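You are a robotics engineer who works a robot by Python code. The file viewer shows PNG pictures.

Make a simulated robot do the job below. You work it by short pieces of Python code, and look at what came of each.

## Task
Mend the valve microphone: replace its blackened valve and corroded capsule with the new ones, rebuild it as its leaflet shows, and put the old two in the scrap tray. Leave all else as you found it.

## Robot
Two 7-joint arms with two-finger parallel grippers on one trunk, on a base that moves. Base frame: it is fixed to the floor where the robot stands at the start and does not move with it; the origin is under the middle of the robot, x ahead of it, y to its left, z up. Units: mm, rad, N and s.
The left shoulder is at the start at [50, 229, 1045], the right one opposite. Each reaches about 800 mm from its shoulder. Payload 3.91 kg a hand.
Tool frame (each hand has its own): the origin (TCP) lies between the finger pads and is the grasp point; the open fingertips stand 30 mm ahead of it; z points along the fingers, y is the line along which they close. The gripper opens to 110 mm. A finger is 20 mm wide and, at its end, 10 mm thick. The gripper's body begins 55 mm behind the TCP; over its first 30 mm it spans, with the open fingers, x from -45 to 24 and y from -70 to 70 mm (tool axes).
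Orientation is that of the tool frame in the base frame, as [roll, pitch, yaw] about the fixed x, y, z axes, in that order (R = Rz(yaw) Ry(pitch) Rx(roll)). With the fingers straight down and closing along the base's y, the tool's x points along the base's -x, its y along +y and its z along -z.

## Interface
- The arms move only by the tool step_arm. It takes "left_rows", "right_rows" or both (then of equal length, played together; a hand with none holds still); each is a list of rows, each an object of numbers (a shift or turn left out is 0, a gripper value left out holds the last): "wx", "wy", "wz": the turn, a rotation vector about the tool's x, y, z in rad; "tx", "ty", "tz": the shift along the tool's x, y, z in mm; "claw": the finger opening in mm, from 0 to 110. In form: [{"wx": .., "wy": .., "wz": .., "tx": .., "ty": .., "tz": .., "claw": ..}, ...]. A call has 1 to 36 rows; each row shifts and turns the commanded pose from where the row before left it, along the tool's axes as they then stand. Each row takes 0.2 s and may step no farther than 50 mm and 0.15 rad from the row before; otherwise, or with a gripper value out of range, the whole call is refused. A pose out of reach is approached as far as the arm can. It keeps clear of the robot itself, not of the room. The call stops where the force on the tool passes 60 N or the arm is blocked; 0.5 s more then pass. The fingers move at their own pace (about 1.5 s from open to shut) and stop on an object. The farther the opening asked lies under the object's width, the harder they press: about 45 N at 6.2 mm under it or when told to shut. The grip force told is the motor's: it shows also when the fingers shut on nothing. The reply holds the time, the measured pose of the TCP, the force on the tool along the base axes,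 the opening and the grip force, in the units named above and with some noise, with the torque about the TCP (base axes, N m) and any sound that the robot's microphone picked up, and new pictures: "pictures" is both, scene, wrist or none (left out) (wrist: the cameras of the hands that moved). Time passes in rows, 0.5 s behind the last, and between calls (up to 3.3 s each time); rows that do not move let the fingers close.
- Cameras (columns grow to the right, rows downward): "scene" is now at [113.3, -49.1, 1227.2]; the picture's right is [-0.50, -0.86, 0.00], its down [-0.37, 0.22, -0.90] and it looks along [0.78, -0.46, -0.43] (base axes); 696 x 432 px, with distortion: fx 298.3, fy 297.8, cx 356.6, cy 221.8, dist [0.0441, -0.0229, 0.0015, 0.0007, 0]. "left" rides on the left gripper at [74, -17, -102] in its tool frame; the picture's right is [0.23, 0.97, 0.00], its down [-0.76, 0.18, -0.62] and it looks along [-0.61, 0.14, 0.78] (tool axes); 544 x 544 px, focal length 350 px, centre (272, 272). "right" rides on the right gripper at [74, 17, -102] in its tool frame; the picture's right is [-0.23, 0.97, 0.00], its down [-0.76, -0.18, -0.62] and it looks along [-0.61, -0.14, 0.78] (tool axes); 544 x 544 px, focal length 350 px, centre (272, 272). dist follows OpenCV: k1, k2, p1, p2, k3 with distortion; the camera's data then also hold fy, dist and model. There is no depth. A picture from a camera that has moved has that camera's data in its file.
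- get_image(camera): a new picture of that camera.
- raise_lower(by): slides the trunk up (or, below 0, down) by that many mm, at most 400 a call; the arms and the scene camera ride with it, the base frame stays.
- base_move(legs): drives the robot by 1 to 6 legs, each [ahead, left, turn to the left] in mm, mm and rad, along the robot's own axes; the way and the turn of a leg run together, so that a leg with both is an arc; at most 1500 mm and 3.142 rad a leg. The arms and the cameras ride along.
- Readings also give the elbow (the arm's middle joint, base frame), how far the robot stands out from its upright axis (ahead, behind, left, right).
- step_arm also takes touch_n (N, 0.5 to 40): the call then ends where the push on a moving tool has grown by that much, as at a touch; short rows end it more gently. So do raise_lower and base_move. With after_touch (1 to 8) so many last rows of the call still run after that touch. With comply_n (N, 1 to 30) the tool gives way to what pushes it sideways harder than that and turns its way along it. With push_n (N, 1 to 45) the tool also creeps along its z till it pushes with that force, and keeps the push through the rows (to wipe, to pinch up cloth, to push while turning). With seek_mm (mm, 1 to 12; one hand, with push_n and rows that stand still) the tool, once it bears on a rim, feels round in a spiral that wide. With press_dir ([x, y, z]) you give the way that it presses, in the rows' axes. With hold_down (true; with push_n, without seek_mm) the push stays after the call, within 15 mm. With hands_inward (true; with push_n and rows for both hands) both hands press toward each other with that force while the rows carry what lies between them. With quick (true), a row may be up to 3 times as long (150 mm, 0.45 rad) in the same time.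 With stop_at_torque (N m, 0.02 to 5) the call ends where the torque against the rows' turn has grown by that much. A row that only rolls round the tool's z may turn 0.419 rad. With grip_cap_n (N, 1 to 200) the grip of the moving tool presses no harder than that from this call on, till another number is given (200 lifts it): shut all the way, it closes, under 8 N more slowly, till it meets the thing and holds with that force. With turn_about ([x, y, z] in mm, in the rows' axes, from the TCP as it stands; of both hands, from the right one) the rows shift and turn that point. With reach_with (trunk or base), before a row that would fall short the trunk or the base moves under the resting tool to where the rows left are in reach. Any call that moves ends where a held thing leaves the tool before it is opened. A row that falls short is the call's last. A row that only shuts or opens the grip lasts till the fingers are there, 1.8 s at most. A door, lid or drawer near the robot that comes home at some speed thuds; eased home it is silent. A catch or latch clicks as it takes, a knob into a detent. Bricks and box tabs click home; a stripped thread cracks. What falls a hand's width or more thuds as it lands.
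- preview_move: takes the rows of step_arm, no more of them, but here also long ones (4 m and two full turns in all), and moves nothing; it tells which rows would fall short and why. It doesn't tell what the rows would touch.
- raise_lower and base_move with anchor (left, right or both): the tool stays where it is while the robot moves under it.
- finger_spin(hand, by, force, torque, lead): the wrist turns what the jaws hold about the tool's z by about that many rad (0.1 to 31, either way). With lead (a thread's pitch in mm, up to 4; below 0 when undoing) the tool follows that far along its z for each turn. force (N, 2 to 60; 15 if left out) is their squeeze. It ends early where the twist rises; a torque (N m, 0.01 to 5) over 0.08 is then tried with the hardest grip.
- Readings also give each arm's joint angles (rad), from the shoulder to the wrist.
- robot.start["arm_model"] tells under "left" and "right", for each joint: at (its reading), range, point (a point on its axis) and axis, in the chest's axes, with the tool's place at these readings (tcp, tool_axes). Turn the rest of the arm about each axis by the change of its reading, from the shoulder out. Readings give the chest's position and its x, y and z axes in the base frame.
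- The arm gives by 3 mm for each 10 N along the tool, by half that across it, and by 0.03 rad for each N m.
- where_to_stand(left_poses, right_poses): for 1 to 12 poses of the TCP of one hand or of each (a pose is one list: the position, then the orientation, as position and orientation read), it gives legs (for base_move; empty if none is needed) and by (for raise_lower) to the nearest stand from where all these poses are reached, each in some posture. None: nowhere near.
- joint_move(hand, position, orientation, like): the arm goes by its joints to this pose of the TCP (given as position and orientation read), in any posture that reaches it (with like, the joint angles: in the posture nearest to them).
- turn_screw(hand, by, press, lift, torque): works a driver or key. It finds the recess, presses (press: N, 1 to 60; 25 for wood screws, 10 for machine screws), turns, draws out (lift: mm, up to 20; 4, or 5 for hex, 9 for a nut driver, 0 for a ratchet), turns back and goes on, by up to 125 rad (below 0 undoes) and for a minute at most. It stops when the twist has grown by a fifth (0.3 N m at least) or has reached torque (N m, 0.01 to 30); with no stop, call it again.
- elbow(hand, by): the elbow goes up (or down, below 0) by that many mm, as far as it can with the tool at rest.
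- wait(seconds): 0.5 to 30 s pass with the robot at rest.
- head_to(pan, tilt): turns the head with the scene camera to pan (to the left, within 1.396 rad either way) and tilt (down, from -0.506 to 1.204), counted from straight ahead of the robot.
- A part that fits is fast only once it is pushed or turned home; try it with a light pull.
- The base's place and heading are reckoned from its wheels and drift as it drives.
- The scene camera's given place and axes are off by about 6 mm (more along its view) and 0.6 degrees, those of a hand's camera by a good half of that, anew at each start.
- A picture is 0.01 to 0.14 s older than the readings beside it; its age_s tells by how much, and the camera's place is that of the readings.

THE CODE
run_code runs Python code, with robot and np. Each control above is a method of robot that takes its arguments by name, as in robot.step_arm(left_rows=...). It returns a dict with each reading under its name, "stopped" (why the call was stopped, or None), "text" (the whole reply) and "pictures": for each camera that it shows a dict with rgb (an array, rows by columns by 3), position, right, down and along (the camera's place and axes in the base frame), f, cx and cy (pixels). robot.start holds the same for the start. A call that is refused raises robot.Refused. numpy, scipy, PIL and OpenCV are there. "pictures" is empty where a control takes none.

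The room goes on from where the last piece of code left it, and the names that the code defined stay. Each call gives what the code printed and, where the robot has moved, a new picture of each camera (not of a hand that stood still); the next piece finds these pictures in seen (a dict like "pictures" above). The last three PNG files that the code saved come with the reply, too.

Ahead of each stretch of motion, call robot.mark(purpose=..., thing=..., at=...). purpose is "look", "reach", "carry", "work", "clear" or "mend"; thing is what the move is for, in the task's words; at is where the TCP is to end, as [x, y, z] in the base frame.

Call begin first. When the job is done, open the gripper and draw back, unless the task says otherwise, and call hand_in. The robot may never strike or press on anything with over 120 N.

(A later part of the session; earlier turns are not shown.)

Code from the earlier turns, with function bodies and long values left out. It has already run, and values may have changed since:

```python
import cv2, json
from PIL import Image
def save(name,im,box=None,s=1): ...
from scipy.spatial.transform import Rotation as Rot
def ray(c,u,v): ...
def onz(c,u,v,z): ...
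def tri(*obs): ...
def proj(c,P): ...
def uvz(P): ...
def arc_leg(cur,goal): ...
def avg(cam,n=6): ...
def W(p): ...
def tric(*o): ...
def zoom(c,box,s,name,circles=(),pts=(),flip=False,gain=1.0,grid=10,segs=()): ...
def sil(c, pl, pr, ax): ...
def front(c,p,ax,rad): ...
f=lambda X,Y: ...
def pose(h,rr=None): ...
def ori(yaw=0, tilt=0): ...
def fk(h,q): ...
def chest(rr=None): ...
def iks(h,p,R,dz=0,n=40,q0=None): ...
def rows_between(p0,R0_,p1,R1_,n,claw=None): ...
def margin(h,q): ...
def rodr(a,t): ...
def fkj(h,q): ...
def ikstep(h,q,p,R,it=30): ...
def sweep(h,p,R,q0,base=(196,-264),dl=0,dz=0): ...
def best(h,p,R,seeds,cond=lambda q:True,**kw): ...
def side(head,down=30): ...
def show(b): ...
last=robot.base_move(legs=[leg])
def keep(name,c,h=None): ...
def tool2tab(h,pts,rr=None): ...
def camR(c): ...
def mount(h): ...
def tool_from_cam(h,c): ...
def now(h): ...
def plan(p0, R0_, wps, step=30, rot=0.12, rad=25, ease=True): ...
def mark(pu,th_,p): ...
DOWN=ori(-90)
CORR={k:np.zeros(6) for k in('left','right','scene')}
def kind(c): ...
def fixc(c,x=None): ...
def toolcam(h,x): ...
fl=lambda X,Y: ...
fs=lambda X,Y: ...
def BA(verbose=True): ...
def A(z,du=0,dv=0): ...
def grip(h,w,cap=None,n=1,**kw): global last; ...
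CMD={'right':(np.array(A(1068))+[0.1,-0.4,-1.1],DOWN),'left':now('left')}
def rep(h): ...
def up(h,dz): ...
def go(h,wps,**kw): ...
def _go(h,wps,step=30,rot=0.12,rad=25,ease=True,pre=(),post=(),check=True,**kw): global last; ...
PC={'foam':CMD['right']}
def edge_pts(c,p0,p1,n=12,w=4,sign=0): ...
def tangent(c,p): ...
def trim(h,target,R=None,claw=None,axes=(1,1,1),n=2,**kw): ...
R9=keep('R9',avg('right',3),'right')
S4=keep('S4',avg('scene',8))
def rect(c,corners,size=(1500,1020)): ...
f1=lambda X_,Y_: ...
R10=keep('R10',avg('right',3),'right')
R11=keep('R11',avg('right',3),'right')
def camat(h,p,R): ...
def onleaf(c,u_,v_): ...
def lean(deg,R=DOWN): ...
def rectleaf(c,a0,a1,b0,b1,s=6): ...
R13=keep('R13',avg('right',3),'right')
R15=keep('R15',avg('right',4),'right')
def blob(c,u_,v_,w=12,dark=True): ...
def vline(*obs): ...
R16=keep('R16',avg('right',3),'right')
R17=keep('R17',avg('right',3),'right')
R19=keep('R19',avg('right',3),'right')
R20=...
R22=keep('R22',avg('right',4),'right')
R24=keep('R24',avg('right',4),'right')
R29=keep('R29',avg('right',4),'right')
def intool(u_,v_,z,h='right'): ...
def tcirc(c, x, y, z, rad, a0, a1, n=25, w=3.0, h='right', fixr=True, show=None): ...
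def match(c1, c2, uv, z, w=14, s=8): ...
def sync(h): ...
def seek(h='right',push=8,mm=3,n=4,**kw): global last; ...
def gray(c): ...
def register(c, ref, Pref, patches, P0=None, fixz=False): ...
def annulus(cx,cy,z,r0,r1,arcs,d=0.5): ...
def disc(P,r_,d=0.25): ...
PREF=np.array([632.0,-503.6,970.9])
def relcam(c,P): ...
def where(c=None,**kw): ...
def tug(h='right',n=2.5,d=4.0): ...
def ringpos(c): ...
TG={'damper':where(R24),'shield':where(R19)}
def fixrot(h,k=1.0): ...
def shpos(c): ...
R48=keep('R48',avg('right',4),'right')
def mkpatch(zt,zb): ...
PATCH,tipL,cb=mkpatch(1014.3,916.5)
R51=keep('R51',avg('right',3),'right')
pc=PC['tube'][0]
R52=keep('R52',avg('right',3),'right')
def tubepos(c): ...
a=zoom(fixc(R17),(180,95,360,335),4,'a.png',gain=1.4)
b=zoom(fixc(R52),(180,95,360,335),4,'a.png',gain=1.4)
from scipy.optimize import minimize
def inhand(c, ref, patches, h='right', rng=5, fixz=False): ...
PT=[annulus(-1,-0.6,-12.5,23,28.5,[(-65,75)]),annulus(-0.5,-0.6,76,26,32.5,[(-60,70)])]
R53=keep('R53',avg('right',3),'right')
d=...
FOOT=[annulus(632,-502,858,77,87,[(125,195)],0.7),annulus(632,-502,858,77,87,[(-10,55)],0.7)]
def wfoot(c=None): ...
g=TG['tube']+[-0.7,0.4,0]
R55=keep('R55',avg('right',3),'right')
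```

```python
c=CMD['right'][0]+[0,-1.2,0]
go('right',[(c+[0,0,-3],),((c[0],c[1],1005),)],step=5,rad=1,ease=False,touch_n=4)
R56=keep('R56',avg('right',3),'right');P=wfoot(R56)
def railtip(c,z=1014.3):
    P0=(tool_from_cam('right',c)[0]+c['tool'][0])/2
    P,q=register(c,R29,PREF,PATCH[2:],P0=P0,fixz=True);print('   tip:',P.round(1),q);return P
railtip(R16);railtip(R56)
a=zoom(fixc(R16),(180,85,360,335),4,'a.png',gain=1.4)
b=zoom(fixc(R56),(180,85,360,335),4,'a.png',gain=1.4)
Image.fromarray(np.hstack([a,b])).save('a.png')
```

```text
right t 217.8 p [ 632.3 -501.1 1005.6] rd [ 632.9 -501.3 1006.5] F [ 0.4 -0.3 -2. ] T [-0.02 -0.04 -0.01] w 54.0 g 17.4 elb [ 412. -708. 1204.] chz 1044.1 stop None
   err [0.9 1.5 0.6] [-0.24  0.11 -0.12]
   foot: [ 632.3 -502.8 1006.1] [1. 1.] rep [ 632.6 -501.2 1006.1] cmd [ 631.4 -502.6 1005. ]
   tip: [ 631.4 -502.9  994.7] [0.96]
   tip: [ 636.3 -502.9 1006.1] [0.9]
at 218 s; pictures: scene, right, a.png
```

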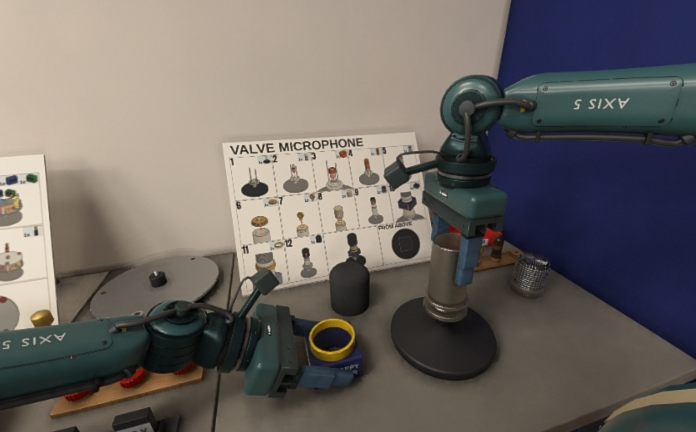

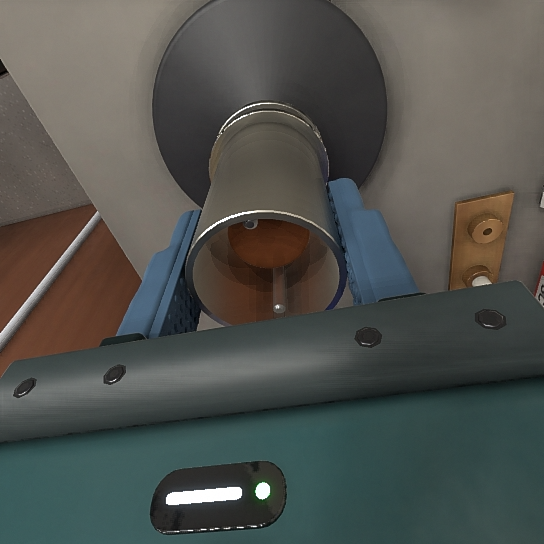

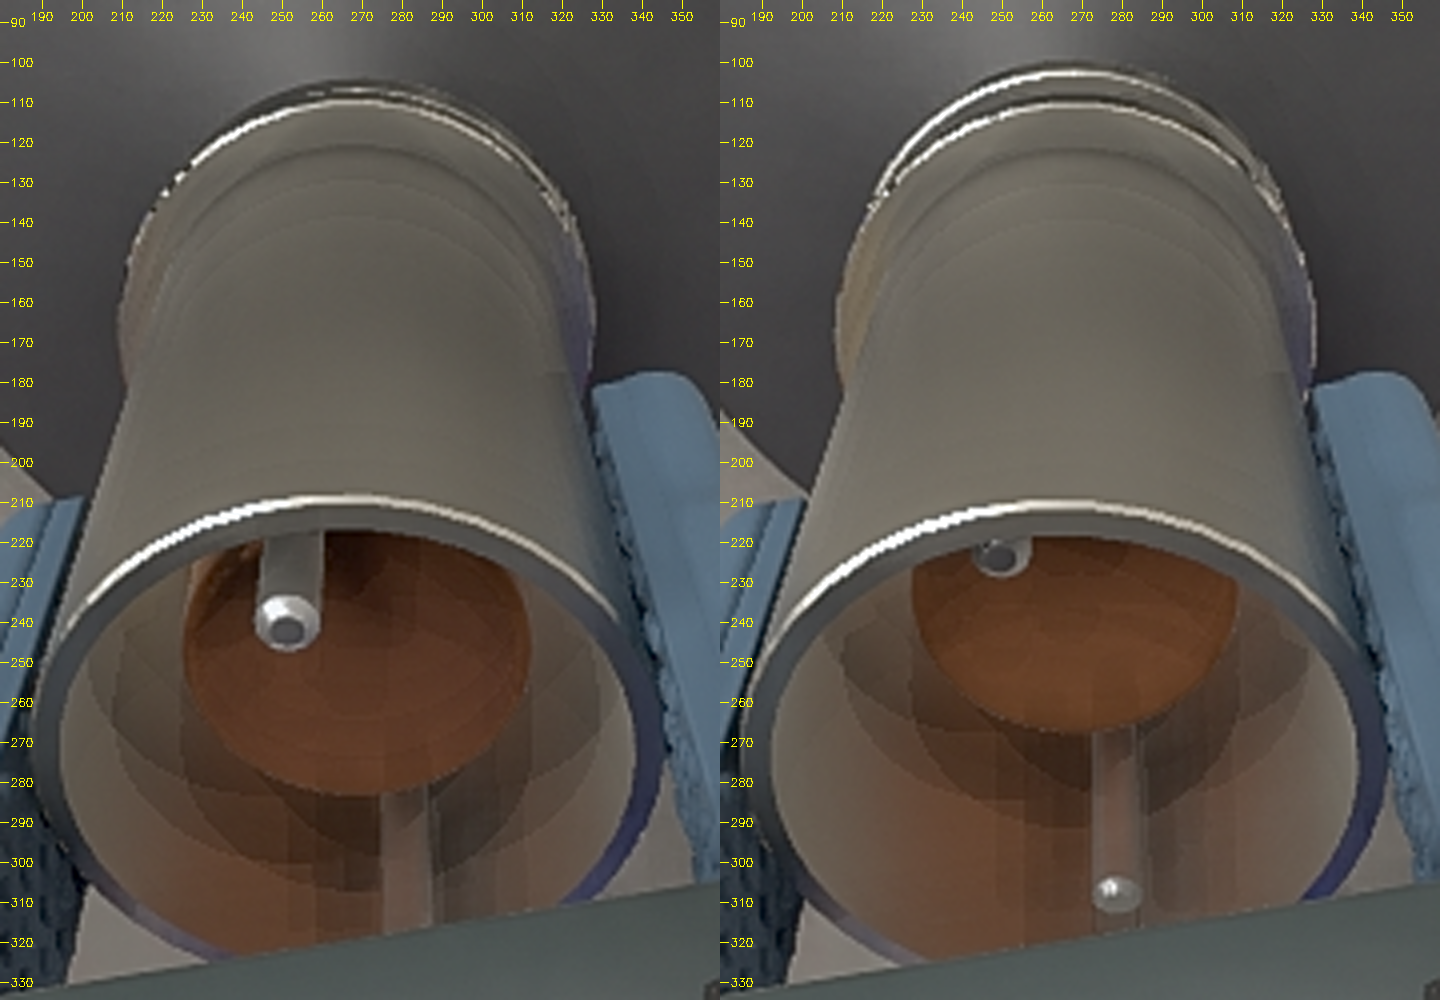

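```python
c=CMD['right'][0]+[-0.5,0,0]
go('right',[(c+[0,0,-1.5],),((c[0],c[1],989),)],step=1.4,rad=0.5,ease=False,touch_n=4,check=False)
R57=keep('R57',avg('right',3),'right');P=wfoot(R57);railtip(R57)
a=zoom(fixc(R16),(180,85,360,335),4,'a.png',gain=1.4)
b=zoom(fixc(R57),(180,85,360,335),4,'a.png',gain=1.4)
Image.fromarray(np.hstack([a,b])).save('a.png')
```

```text
right t 221.2 p [ 631.6 -503.4  992.8] rd [ 631.5 -501.8  993. ] F [-0.1 -0.1  0.4] T [0.04 0.   0.03] w 54.0 g 17.8 elb [ 413. -709. 1194.] chz 1044.0 stop stopped in row 12 (right hand): the force on the tool changed by as much as was asked; the commanded pose now lies on the row's line, as far along as the tool got
   > stopped in row 12 (right hand): the force on the tool changed by as much as was asked; the commanded pose now lies on the row's line, as far along as the tool got
   foot: [ 631.7 -503.4  992.9] [1.   0.99] rep [ 631.6 -502.6  992.9] cmd [ 630.9 -502.6  992.8]
   tip: [ 631.7 -503.   992.9] [0.97]
at 221 s; pictures: scene, right, a.png
```

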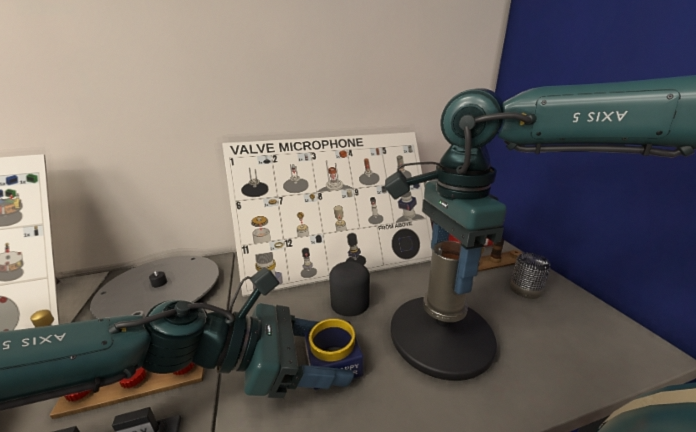

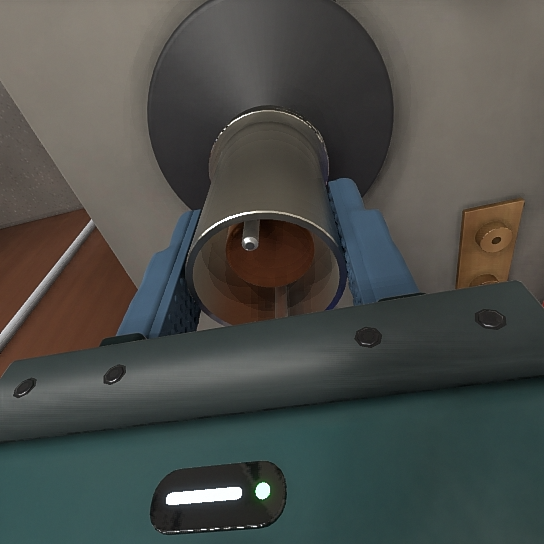

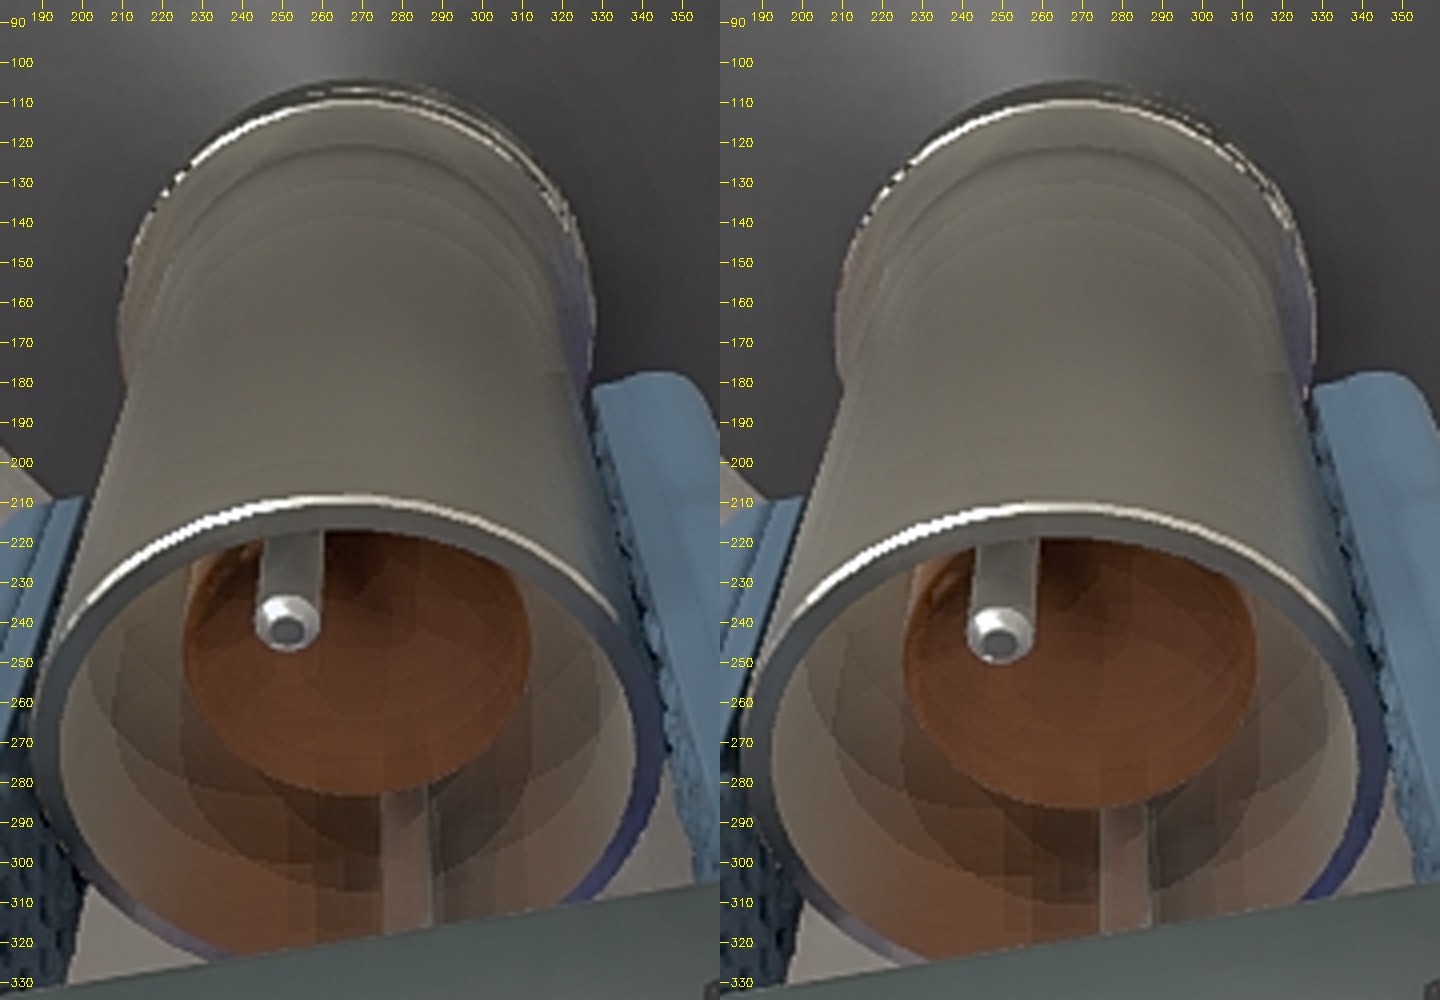

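```python
for c in (R9,R10,R11):
    print(c['name'],np.degrees(Rot.from_matrix(tool_from_cam('right',c)[1]@DOWN.T).as_rotvec()).round(2),end='');wfoot(c)
mark('clear','body tube',A(1060))
grip('right',70)
CMD['right']=(np.r_[(now('right')[0]+pose('right')[0])[:2]/2,CMD['right'][0][2]],CMD['right'][1])
pc=np.array([690.2,-722.6,899.0])
mark('reach','microphone head (grille on deck)',pc)
go('right',[((*CMD['right'][0][:2],1064),DOWN),((660,-610,1064),DOWN),((pc[0],pc[1],1000),DOWN),(pc,DOWN,68)],step=24,rad=25)
R58=keep('R58',avg('right',3),'right')
def cyl(cx,cy,r_,z0,z1,a0,a1,d=0.5):
    return np.array([(cx+r_*np.cos(a),cy+r_*np.sin(a),z) for z in np.arange(z0,z1,d) for a in np.radians(np.arange(a0,a1,np.degrees(d/r_)))])
hub=intool(265.3,304.5,-26);print(hub)
PG=[disc(hub,2.8,0.15),cyl(hub[0],hub[1],27,22,48,-25,45,0.7)]
d=inhand(R58,R13,PG[:1],fixz=True,rng=8)
a=zoom(fixc(R13),(170,125,365,335),3.7,'a.png',gain=1.2)
b=zoom(fixc(R58),(170,125,365,335),3.7,'a.png',gain=1.2)
Image.fromarray(np.hstack([a,b])).save('a.png')
```

```text
R9 [-0.12  0.11  0.07]   foot: [ 632.2 -502.5 1053.6] [0.97 0.99] rep [ 631.1 -502.5 1053.6] cmd [ 630.9 -502.6  992.8]
R10 [-0.17  0.   -0.  ]   foot: [ 632.4 -502.4 1053.8] [0.97 0.99] rep [ 632.7 -502.7 1053.8] cmd [ 630.9 -502.6  992.8]
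R11 [-0.22  0.1  -0.06]   foot: [ 633.8 -502.2 1065.5] [0.99 0.99] rep [ 634.1 -502.1 1065.5] cmd [ 630.9 -502.6  992.8]
right t 221.9 p [ 631.6 -503.4  992.8] rd [ 631.5 -501.9  992.9] F [-0.2 -0.4  0.1] T [-0.01  0.01 -0.02] w 69.9 g 0.2 elb [ 413. -709. 1194.] chz 1044.0 stop None
right t 226.1 p [ 689.2 -723.2  898.7] rd [ 687.5 -721.8  899.8] F [0.1 0.9 0.4] T [0.05 0.01 0.  ] w 67.8 g 0.1 elb [ 390. -756. 1083.] chz 1045.1 stop None
   err [-1.  -0.6 -0.3] [ 0.    0.16 -0.14]
[ -0.094  -0.497 -26.   ]
   in hand [5.85 3.93 0.  ] [0.98]
at 226 s; pictures: scene, right, a.png
```

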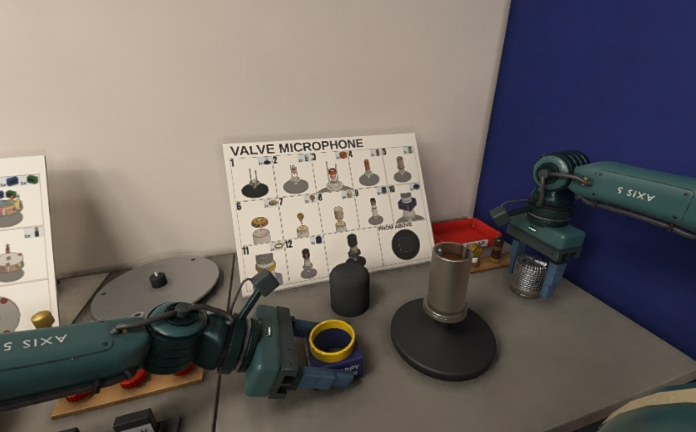

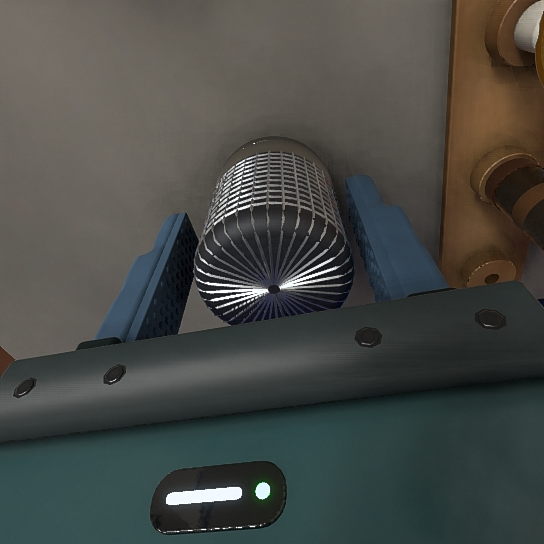

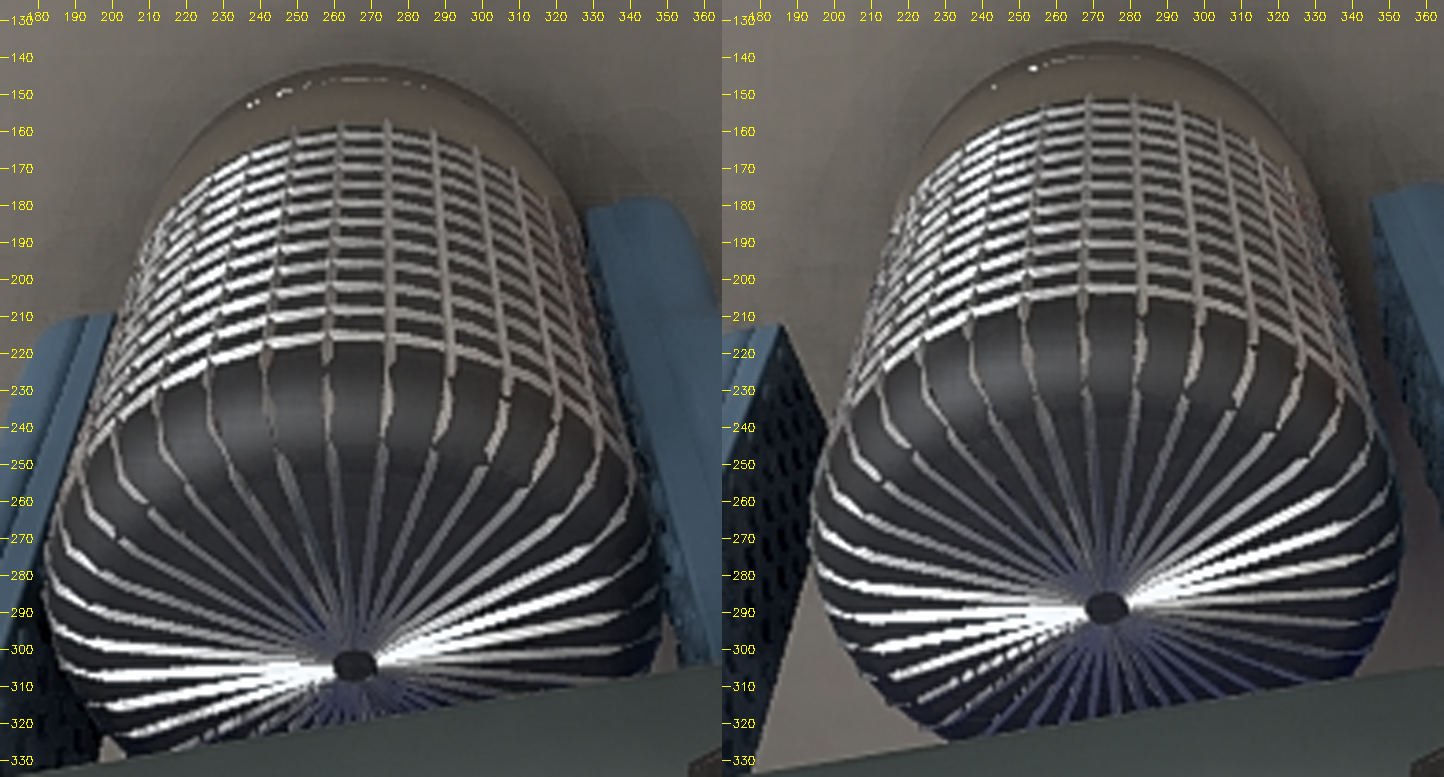

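```python
def inhand6(c,ref,patches,x0,piv,h='right'):
    tc=toolcam(h,CORR[h]);gr=cv2.GaussianBlur(gray(ref),(0,0),0.9);gc=cv2.GaussianBlur(gray(c),(0,0),0.9)
    def samp(g_,Q):
        q=proj(tc,Q).astype(np.float32);v=cv2.remap(g_,q[None,:,0],q[None,:,1],cv2.INTER_CUBIC)[0];v=np.log(v.clip(5,None));return (v-v.mean())/v.std()
    T=[samp(gr,Q) for Q in patches]
    def cost(x):
        Rm=Rot.from_rotvec(np.radians([0,x[4],x[3]])).as_matrix()
        return [float((samp(gc,(Q-piv)@Rm.T+piv+x[:3])*t).mean()) for Q,t in zip(patches,T)]
    bs=None
    for yw in (-2,0,2):
        s=np.r_[x0,yw,0.]
        o_=minimize(lambda x:-sum(cost(x)),s,method='Nelder-Mead',options=dict(initial_simplex=np.vstack([s,s+0.5*np.eye(5)]),xatol=0.01,fatol=1e-5,maxfev=600))
        if bs is None or o_.fun<bs.fun: bs=o_
    print('   in hand xyz,yaw,tilt',bs.x.round(2),np.round(cost(bs.x),2));return bs.x
PG=[disc(hub,2.8,0.15),cyl(hub[0],hub[1],27,-14,24,-25,45,0.5),cyl(hub[0],hub[1],27,24,47,-25,45,0.7),annulus(hub[0],hub[1],-25.8,6,15,[(-40,60)],0.4)]
piv=np.array([hub[0],hub[1],0])
h0=intool(273.7,289,-19.8)-hub;print(h0)
x=inhand6(R58,R13,PG,h0,piv)
go('right',[(CMD['right'][0]+0.8*(DOWN@np.r_[x[:2],0]),DOWN,62)],step=1.5,ease=False,check=False)
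R59=keep('R59',avg('right',3),'right');x=inhand6(R59,R13,PG,[0,0,x[2]],piv)
if abs(x[1])<1.2:
    grip('right',0,cap=30,n=1)
    R60=keep('R60',avg('right',3),'right');x=inhand6(R60,R13,PG,[x[0],0,x[2]],piv)
inhand6(R10,R13,PG,[0,0,0],piv);
```

```text
[0.408 2.824 6.2  ]
   in hand xyz,yaw,tilt [-0.18  2.58  6.91 -0.08 -0.18] [0.99 0.97 0.96 0.98]
right t 227.3 p [ 689.3 -722.5  900.1] rd [ 688.9 -722.7  898.8] F [-0.5 -0.4 -0.4] T [ 0.02 -0.    0.  ] w 61.7 g 0.1 elb [ 392. -758. 1082.] chz 1045.1 stop None
   err [-2.9  0.3  1.1] [-0.03  0.22 -0.13]
   in hand xyz,yaw,tilt [ 0.4   0.19  6.13 -0.04 -0.21] [0.99 0.97 0.96 0.97]
right t 228.2 p [ 689.5 -722.5  900.2] rd [ 689.1 -722.8  898.9] F [-0.4  0.4  0.4] T [0.   0.02 0.02] w 53.5 g 26.6 elb [ 392. -758. 1082.] chz 1045.1 stop None
   in hand xyz,yaw,tilt [ 0.4  -0.07  6.26 -0.06 -0.21] [0.99 0.97 0.97 0.97]
   in hand xyz,yaw,tilt [ 0.08  0.06 -0.26 -0.06 -0.37] [0.99 0.96 0.85 0.99]
at 228 s; pictures: scene, right
```

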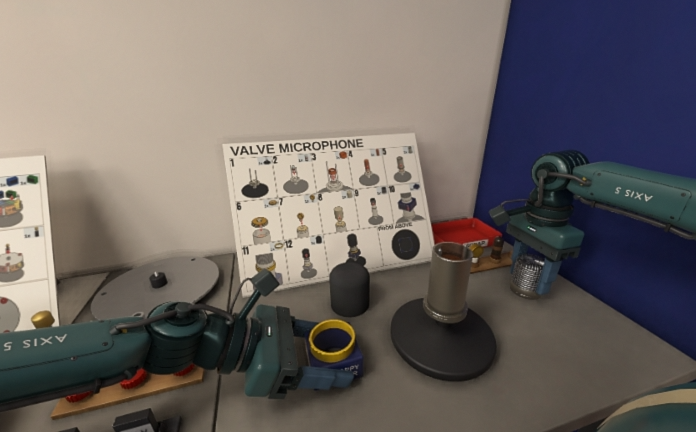

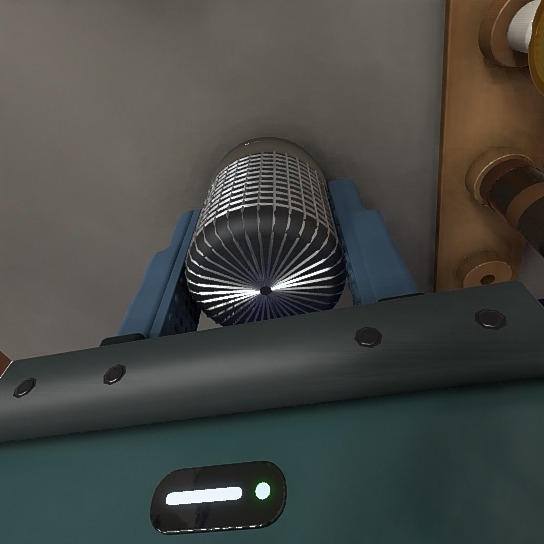

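```python
sync('right')
TG['head']=np.array([632.4,-502.8,1060.1]);g=TG['head']+[-0.6,0.8,0]
mark('carry','microphone head (grille on deck)',TG['head'])
go('right',[((*CMD['right'][0][:2],1010),DOWN),((665,-620,1105),),((g[0],g[1],1110),),((g[0],g[1],1093),)],step=26,rad=30)
R61=keep('R61',avg('right',3),'right');P=wfoot(R61);railtip(R61)
P57=np.array([631.7,-503.1,992.9])
RIM=[annulus(631.7,-502.3,1008,23,29,[(40,140)],0.4)]
def wrim(c):
    P0=(tool_from_cam('right',c)[0]+c['tool'][0])/2
    P,q=register(c,R57,P57,RIM,P0=P0,fixz=True);print('   rim:',P.round(1),q);return P
wrim(R61);wrim(R15);wfoot(R15);railtip(R15)
zoom(fixc(R61),(205,60,335,190),7,'a.png',gain=1.3);
```

```text
right t 232.0 p [ 631.5 -502.5 1091.5] rd [ 632.4 -503.7 1092. ] F [ 0.8 -0.1 -1.4] T [ 0.04 -0.02 -0.02] w 53.5 g 26.4 elb [ 392. -682. 1246.] chz 1045.1 stop None
   err [-0.3 -0.5 -1.5] [-0.03 -0.09 -0.07]
   foot: [ 632.7 -502.5 1091.8] [0.95 0.99] rep [ 632.  -503.1 1091.8] cmd [ 631.8 -502.  1093. ]
   tip: [ 632.9 -503.5 1091.8] [0.95]
   rim: [ 632.8 -503.6 1091.8] [0.74]
   rim: [ 632.3 -501.4 1062.6] [0.84]
   foot: [ 632.4 -502.1 1062.6] [0.99 0.99] rep [ 632.5 -500.8 1062.6] cmd [ 631.8 -502.  1093. ]
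   tip: [ 632.9 -501.6 1062.6] [0.95]
at 232 s; pictures: scene, right, a.png
```

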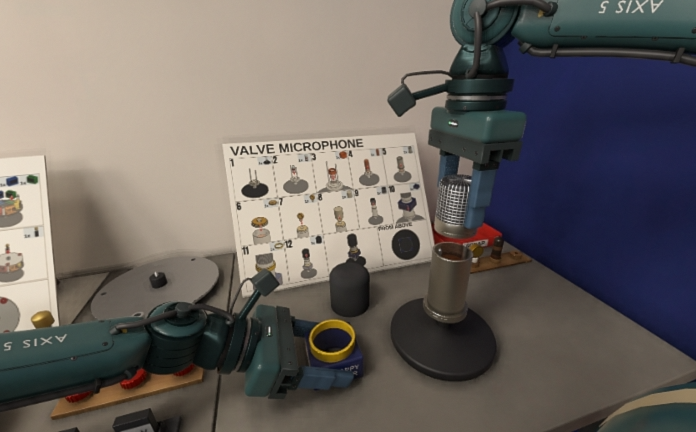

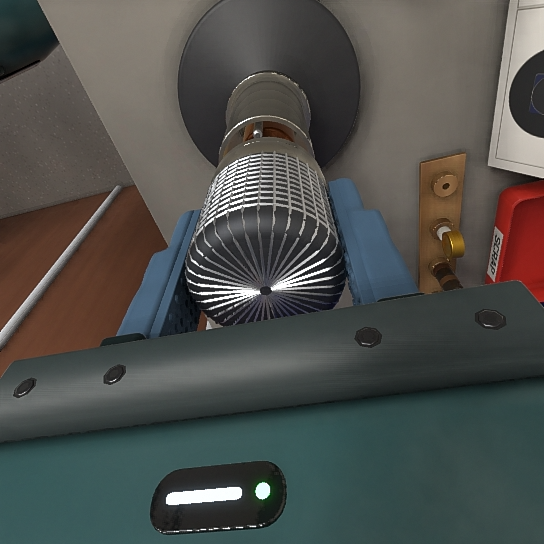

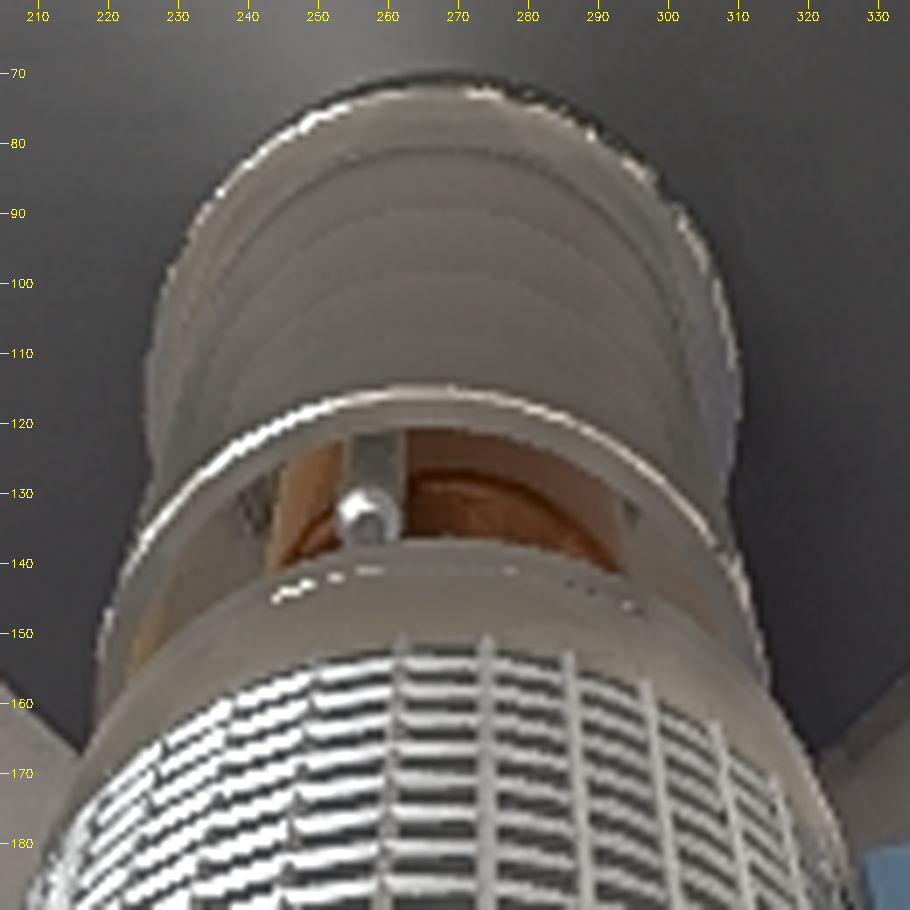

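```python
mark('work','microphone head (grille on deck)',TG['head'])
c=CMD['right'][0]+[-0.3,0.2,0]
go('right',[(c+[0,0,-3],),((c[0],c[1],1056),)],step=2,rad=0.5,ease=False,touch_n=4)
R62=keep('R62',avg('right',3),'right');P=wfoot(R62);wrim(R62)
S12=keep('S12',avg('scene',8))
a=zoom(fixc(R62),(205,70,335,200),6,'a.png',gain=1.3)
b=zoom(fixc(S12),(420,215,498,293),10,'a.png',gain=1.3)
Image.fromarray(np.hstack([a,b])).save('a.png')
```

```text
right t 235.7 p [ 633.7 -502.2 1065.2] rd [ 633.3 -502.4 1065. ] F [-0.1  0.2 -1.8] T [ 0.01 -0.03  0.  ] w 53.5 g 26.1 elb [ 397. -685. 1234.] chz 1045.1 stop stopped in row 16 (right hand): the force on the tool changed by as much as was asked; the commanded pose now lies on the row's line, as far along as the tool got
   > stopped in row 16 (right hand): the force on the tool changed by as much as was asked; the commanded pose now lies on the row's line, as far along as the tool got
   foot: [ 633.5 -502.9 1065.1] [0.99 0.99] rep [ 633.5 -502.3 1065.1] cmd [ 631.5 -501.8 1065.2]
   rim: [ 633.7 -503.1 1065.1] [0.45]
at 236 s; pictures: scene, right, a.png
```

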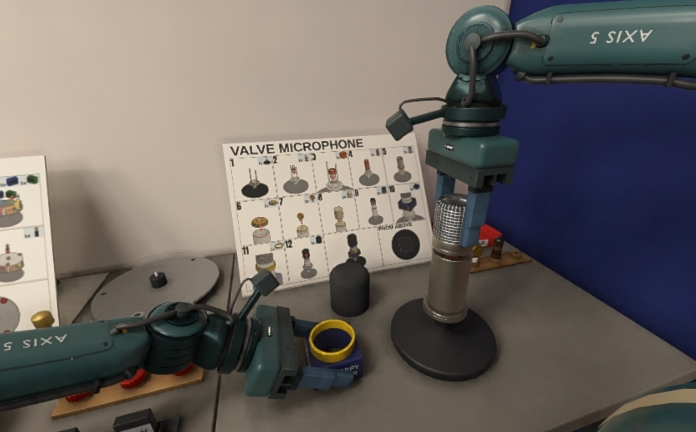

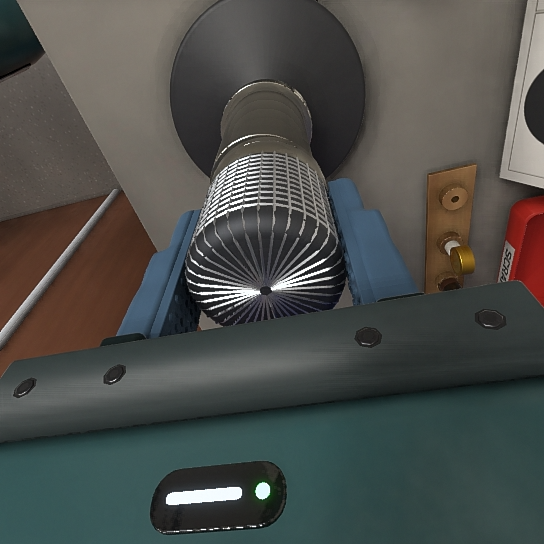

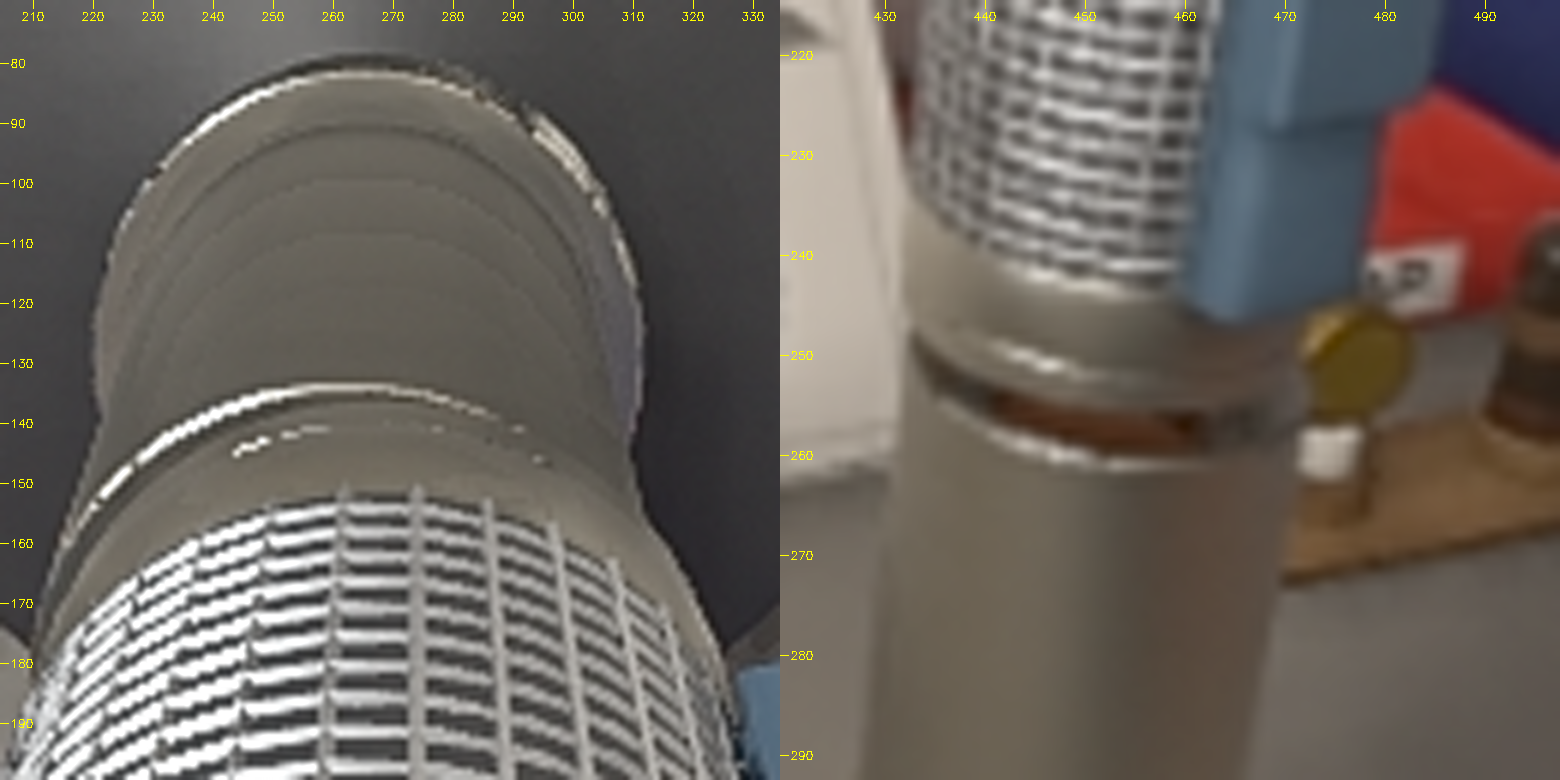

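```python
c=CMD['right'][0]+[-1.0,0.1,0]
go('right',[(c+[0,0,0.4],),((c[0],c[1],1056),)],step=1.1,rad=0.2,ease=False,touch_n=5,check=False)
R63=keep('R63',avg('right',3),'right');P=wfoot(R63)
```

```text
right t 237.2 p [ 632.2 -503.2 1065.3] rd [ 632.3 -502.9 1064.8] F [ 0.1  1.  -2.9] T [-0.01  0.01  0.02] w 53.5 g 25.9 elb [ 395. -690. 1240.] chz 1045.1 stop stopped in row 5 (right hand): the force on the tool changed by as much as was asked; the commanded pose now lies on the row's line, as far along as the tool got
   > stopped in row 5 (right hand): the force on the tool changed by as much as was asked; the commanded pose now lies on the row's line, as far along as the tool got
   foot: [ 631.9 -502.6 1065. ] [0.99 0.99] rep [ 632.2 -503.  1065. ] cmd [ 630.5 -501.7 1065.3]
at 237 s; pictures: scene
```

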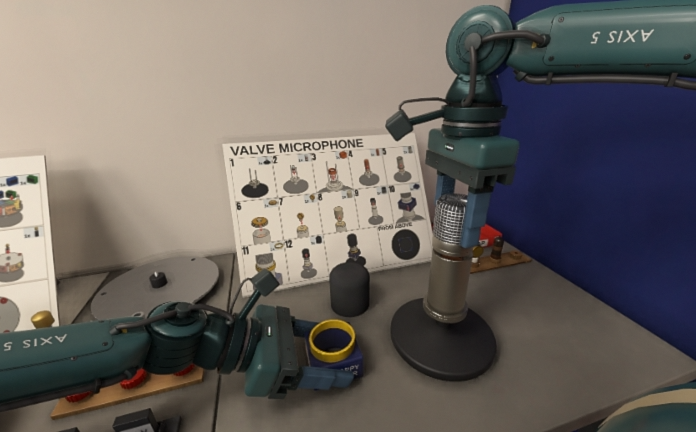

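```python
seek(push=20,mm=2)
R64=keep('R64',avg('right',3),'right');P=wfoot(R64)
x=inhand6(R64,R13,PG,[0.4,0,6.3],piv)
S13=keep('S13',avg('scene',8))
a=zoom(fixc(R64),(205,70,335,200),6,'a.png',gain=1.3)
b=zoom(fixc(S13),(420,215,498,293),10,'a.png',gain=1.3)
Image.fromarray(np.hstack([a,b])).save('a.png')
```

```text
right t 241.0 p [ 631.9 -502.2 1059.1] rd [ 631.7 -503.2 1060.2] F [-0.9  0.  -0.1] T [-0.03  0.04 -0.03] w 53.5 g 26.0 elb [ 401. -687. 1235.] chz 1044.7 stop stopped in row 4 (right hand): it sank and bears again, or is held from two sides; the commanded pose is now the measured one
   > the right tool went since the first touch: [0.3, -0.7, -5.7]
   > stopped in row 4 (right hand): it sank and bears again, or is held from two sides; the commanded pose is now the measured one
   rot err [-0.24 -0.27 -0.39]
   foot: [ 632.4 -502.  1059.7] [0.97 0.99] rep [ 631.8 -502.7 1059.7] cmd [ 631.8 -502.7 1059.7]
   in hand xyz,yaw,tilt [ 0.38  0.12  5.62 -0.57 -0.44] [0.99 0.95 0.82 0.98]
at 241 s; pictures: scene, right, a.png
```

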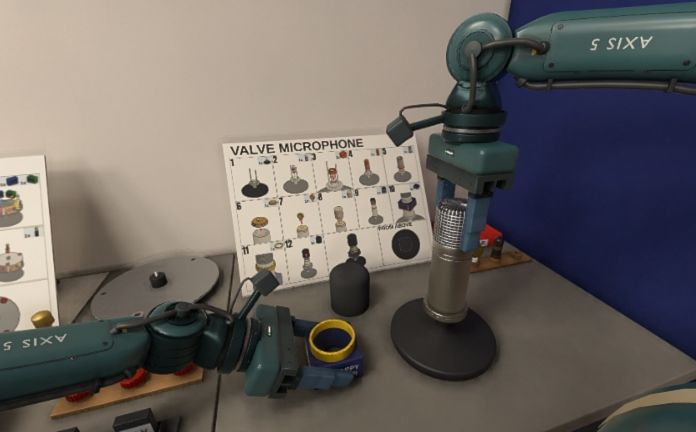

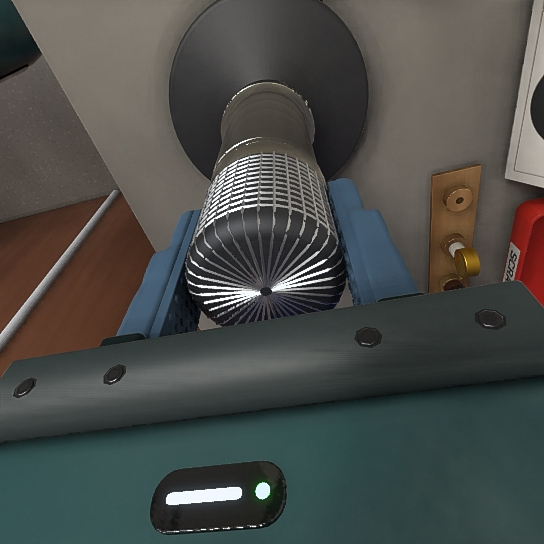

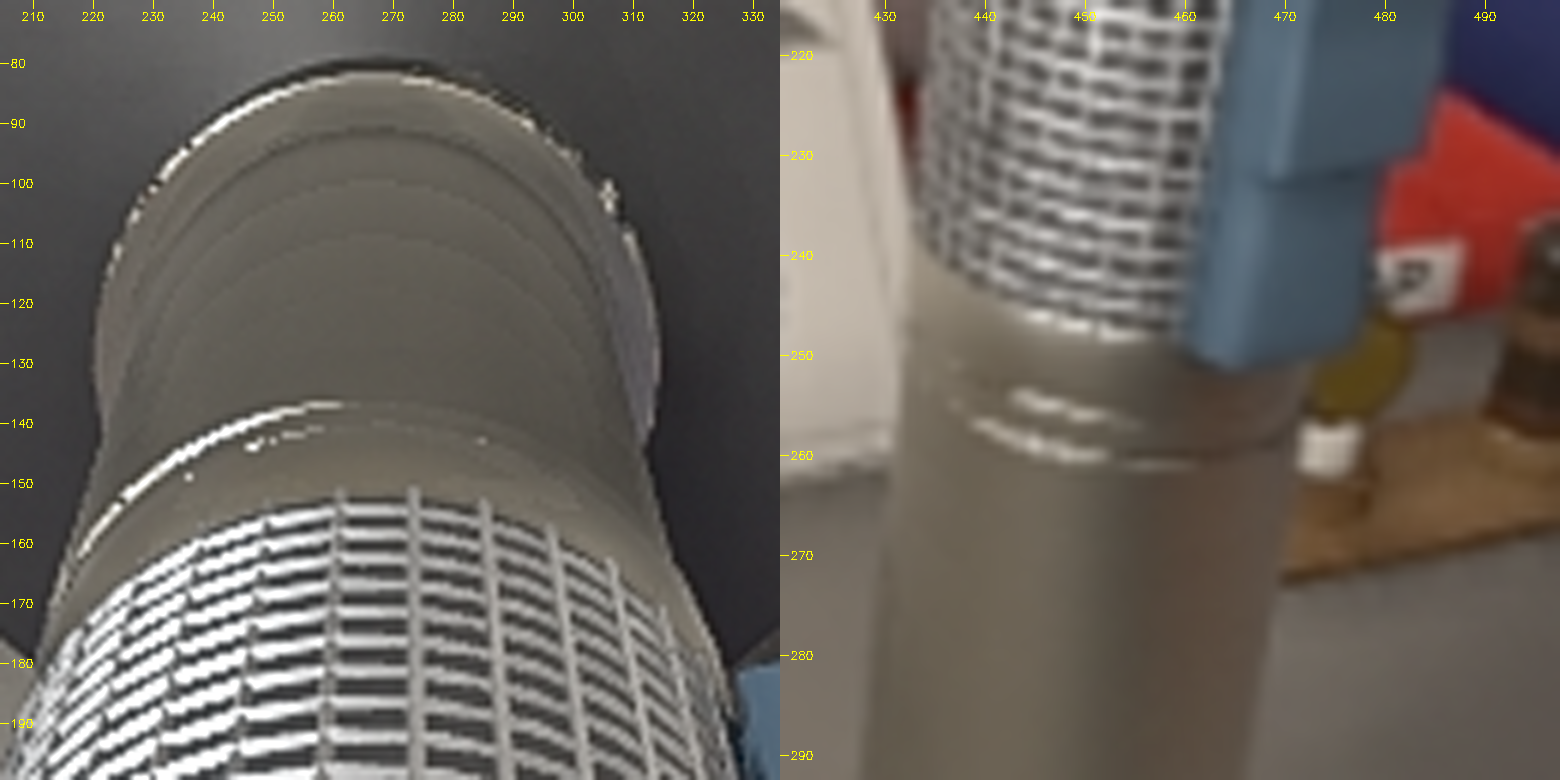

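```python
def press(h='right',n=30,rows=8,**kw):
    global last
    R_=CMD[h][1]
    last=robot.step_arm(**{h+'_rows':[{} for _ in range(rows)]},push_n=n,**kw);rep(h)
    sync(h);print('   rot err',np.degrees(Rot.from_matrix(CMD[h][1]@DOWN.T).as_rotvec()).round(2));return last
press(n=30,rows=8,grip_cap_n=40)
R65=keep('R65',avg('right',3),'right');P=wfoot(R65)
x=inhand6(R65,R13,PG,[0.4,0,5.6],piv)
S14=keep('S14',avg('scene',8))
a=zoom(fixc(S4),(420,215,498,293),9,'a.png',gain=1.3)
b=zoom(fixc(S14),(420,215,498,293),9,'a.png',gain=1.3)
Image.fromarray(np.hstack([a,b])).save('a.png')
```

```text
right t 242.8 p [ 631.7 -503.  1057.7] rd [ 631.6 -502.4 1057.2] F [ 2.4 -2.6 27.4] T [-0.01  0.29 -0.05] w 53.3 g 36.2 elb [ 400. -689. 1234.] chz 1046.8 stop None
   rot err [-0.04 -0.73 -0.5 ]
   foot: [ 631.8 -502.9 1057.5] [0.99 0.99] rep [ 631.6 -502.7 1057.5] cmd [ 631.6 -502.7 1057.5]
   in hand xyz,yaw,tilt [ 3.2   1.04 -0.13 -0.65 -0.88] [0.99 0.75 0.38 0.97]
at 243 s; pictures: scene, a.png
```

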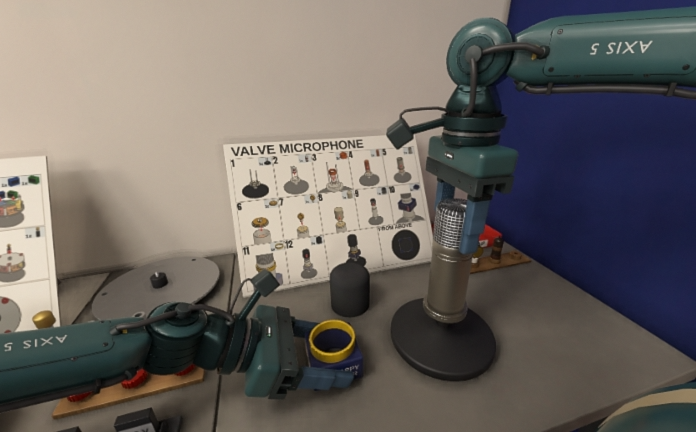

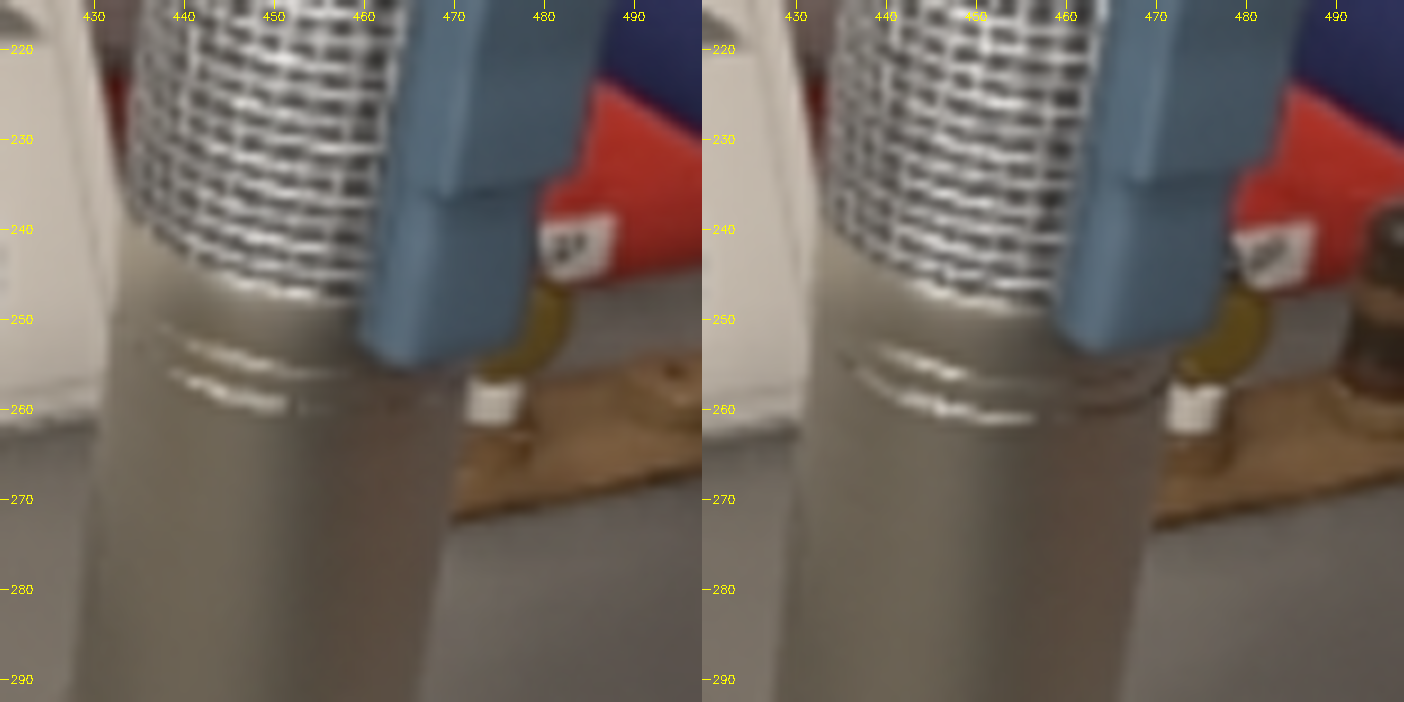

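```python
print(last['text'])
last=robot.wait(seconds=0.5);rep('right');sync('right')
ok=tug(n=4,d=5);print(ok)
R66=keep('R66',avg('right',3),'right');P=wfoot(R66)
x=inhand6(R66,R13,PG,[0.4,0,5.0],piv)
S15=keep('S15',avg('scene',8))
a=zoom(fixc(S4),(420,215,498,293),9,'a.png',gain=1.3)
b=zoom(fixc(S15),(420,215,498,293),9,'a.png',gain=1.3)
Image.fromarray(np.hstack([a,b])).save('a.png')
```

```text
time_s: 242.8
left_position: [686.1, -157.3, 876.6]
left_orientation: [-3.14, -1.099, -1.323]
left_wrist_force: [-0.1, -0.5, -0.7]
left_mean force: [-0.13, 0.03, -0.46]
left_wrist_torque: [0.0, 0.01, -0.03]
left_gripper_width: 69.8
left_gripper_force: 17.0
left_joint angles: [1.702, 0.162, -2.007, 1.538, -0.093, 0.443, -1.534]
left_elbow: [446.7, 197.4, 1078.6]
right_position: [731.9, -340.1, 1057.2]
right_orientation: [3.129, -0.001, 1.801]
right_wrist_force: [3.0, -2.0, 27.4]
right_mean force: [1.39, -2.81, 22.14]
right_wrist_torque: [-0.08, 0.28, -0.05]
right_gripper_width: 53.3
right_gripper_force: 36.2
right_joint angles: [-0.101, 2.21, 0.374, 1.894, -0.902, 1.562, -0.84]
right_elbow: [550.2, -575.5, 1234.1]
right joints allow a turn about the tool's z of: [4.014, -2.269]
trunk travel left (down, up): [-266.0, 237.0]
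robot x, y, heading: [248.5, -202.1, 0.482]
stands out: [490.0, 295.0, 327.0, 546.0]
chest position: [247.3, -199.8, 1046.8]
chest axes: [[0.8858, 0.4641, 0.0015], [-0.4641, 0.8858, -0.0012], [-0.0019, 0.0004, 1.0]]
head pan, tilt: [-0.529, 0.445]
right t 243.3 p [ 631.6 -502.9 1057.7] rd [ 631.6 -502.4 1057.2] F [ 0.9 -1.5 27.4] T [ 0.01  0.35 -0.03] w 53.3 g 35.7 elb [ 400. -689. 1234.] chz 1046.8 stop None
right t 244.2 p [ 631.2 -502.4 1059. ] rd [ 631.6 -502.7 1057.2] F [ 0.5 -1.2  2.2] T [-0.03  0.05  0.02] w 53.3 g 35.9 elb [ 395. -689. 1236.] chz 1045.8 stop stopped in row 2 (right hand): the force on the tool changed by as much as was asked; the commanded pose now lies on the row's line, as far along as the tool got
   > stopped in row 2 (right hand): the force on the tool changed by as much as was asked; the commanded pose now lies on the row's line, as far along as the tool got
   rose 1.3
True
   foot: [ 632.2 -502.7 1058.1] [0.99 0.99] rep [ 631.4 -502.6 1058.1] cmd [ 631.6 -502.7 1059. ]
   in hand xyz,yaw,tilt [-0.    0.17  3.6  -0.78 -0.62] [0.99 0.95 0.81 0.98]
at 244 s; pictures: scene, a.png
```

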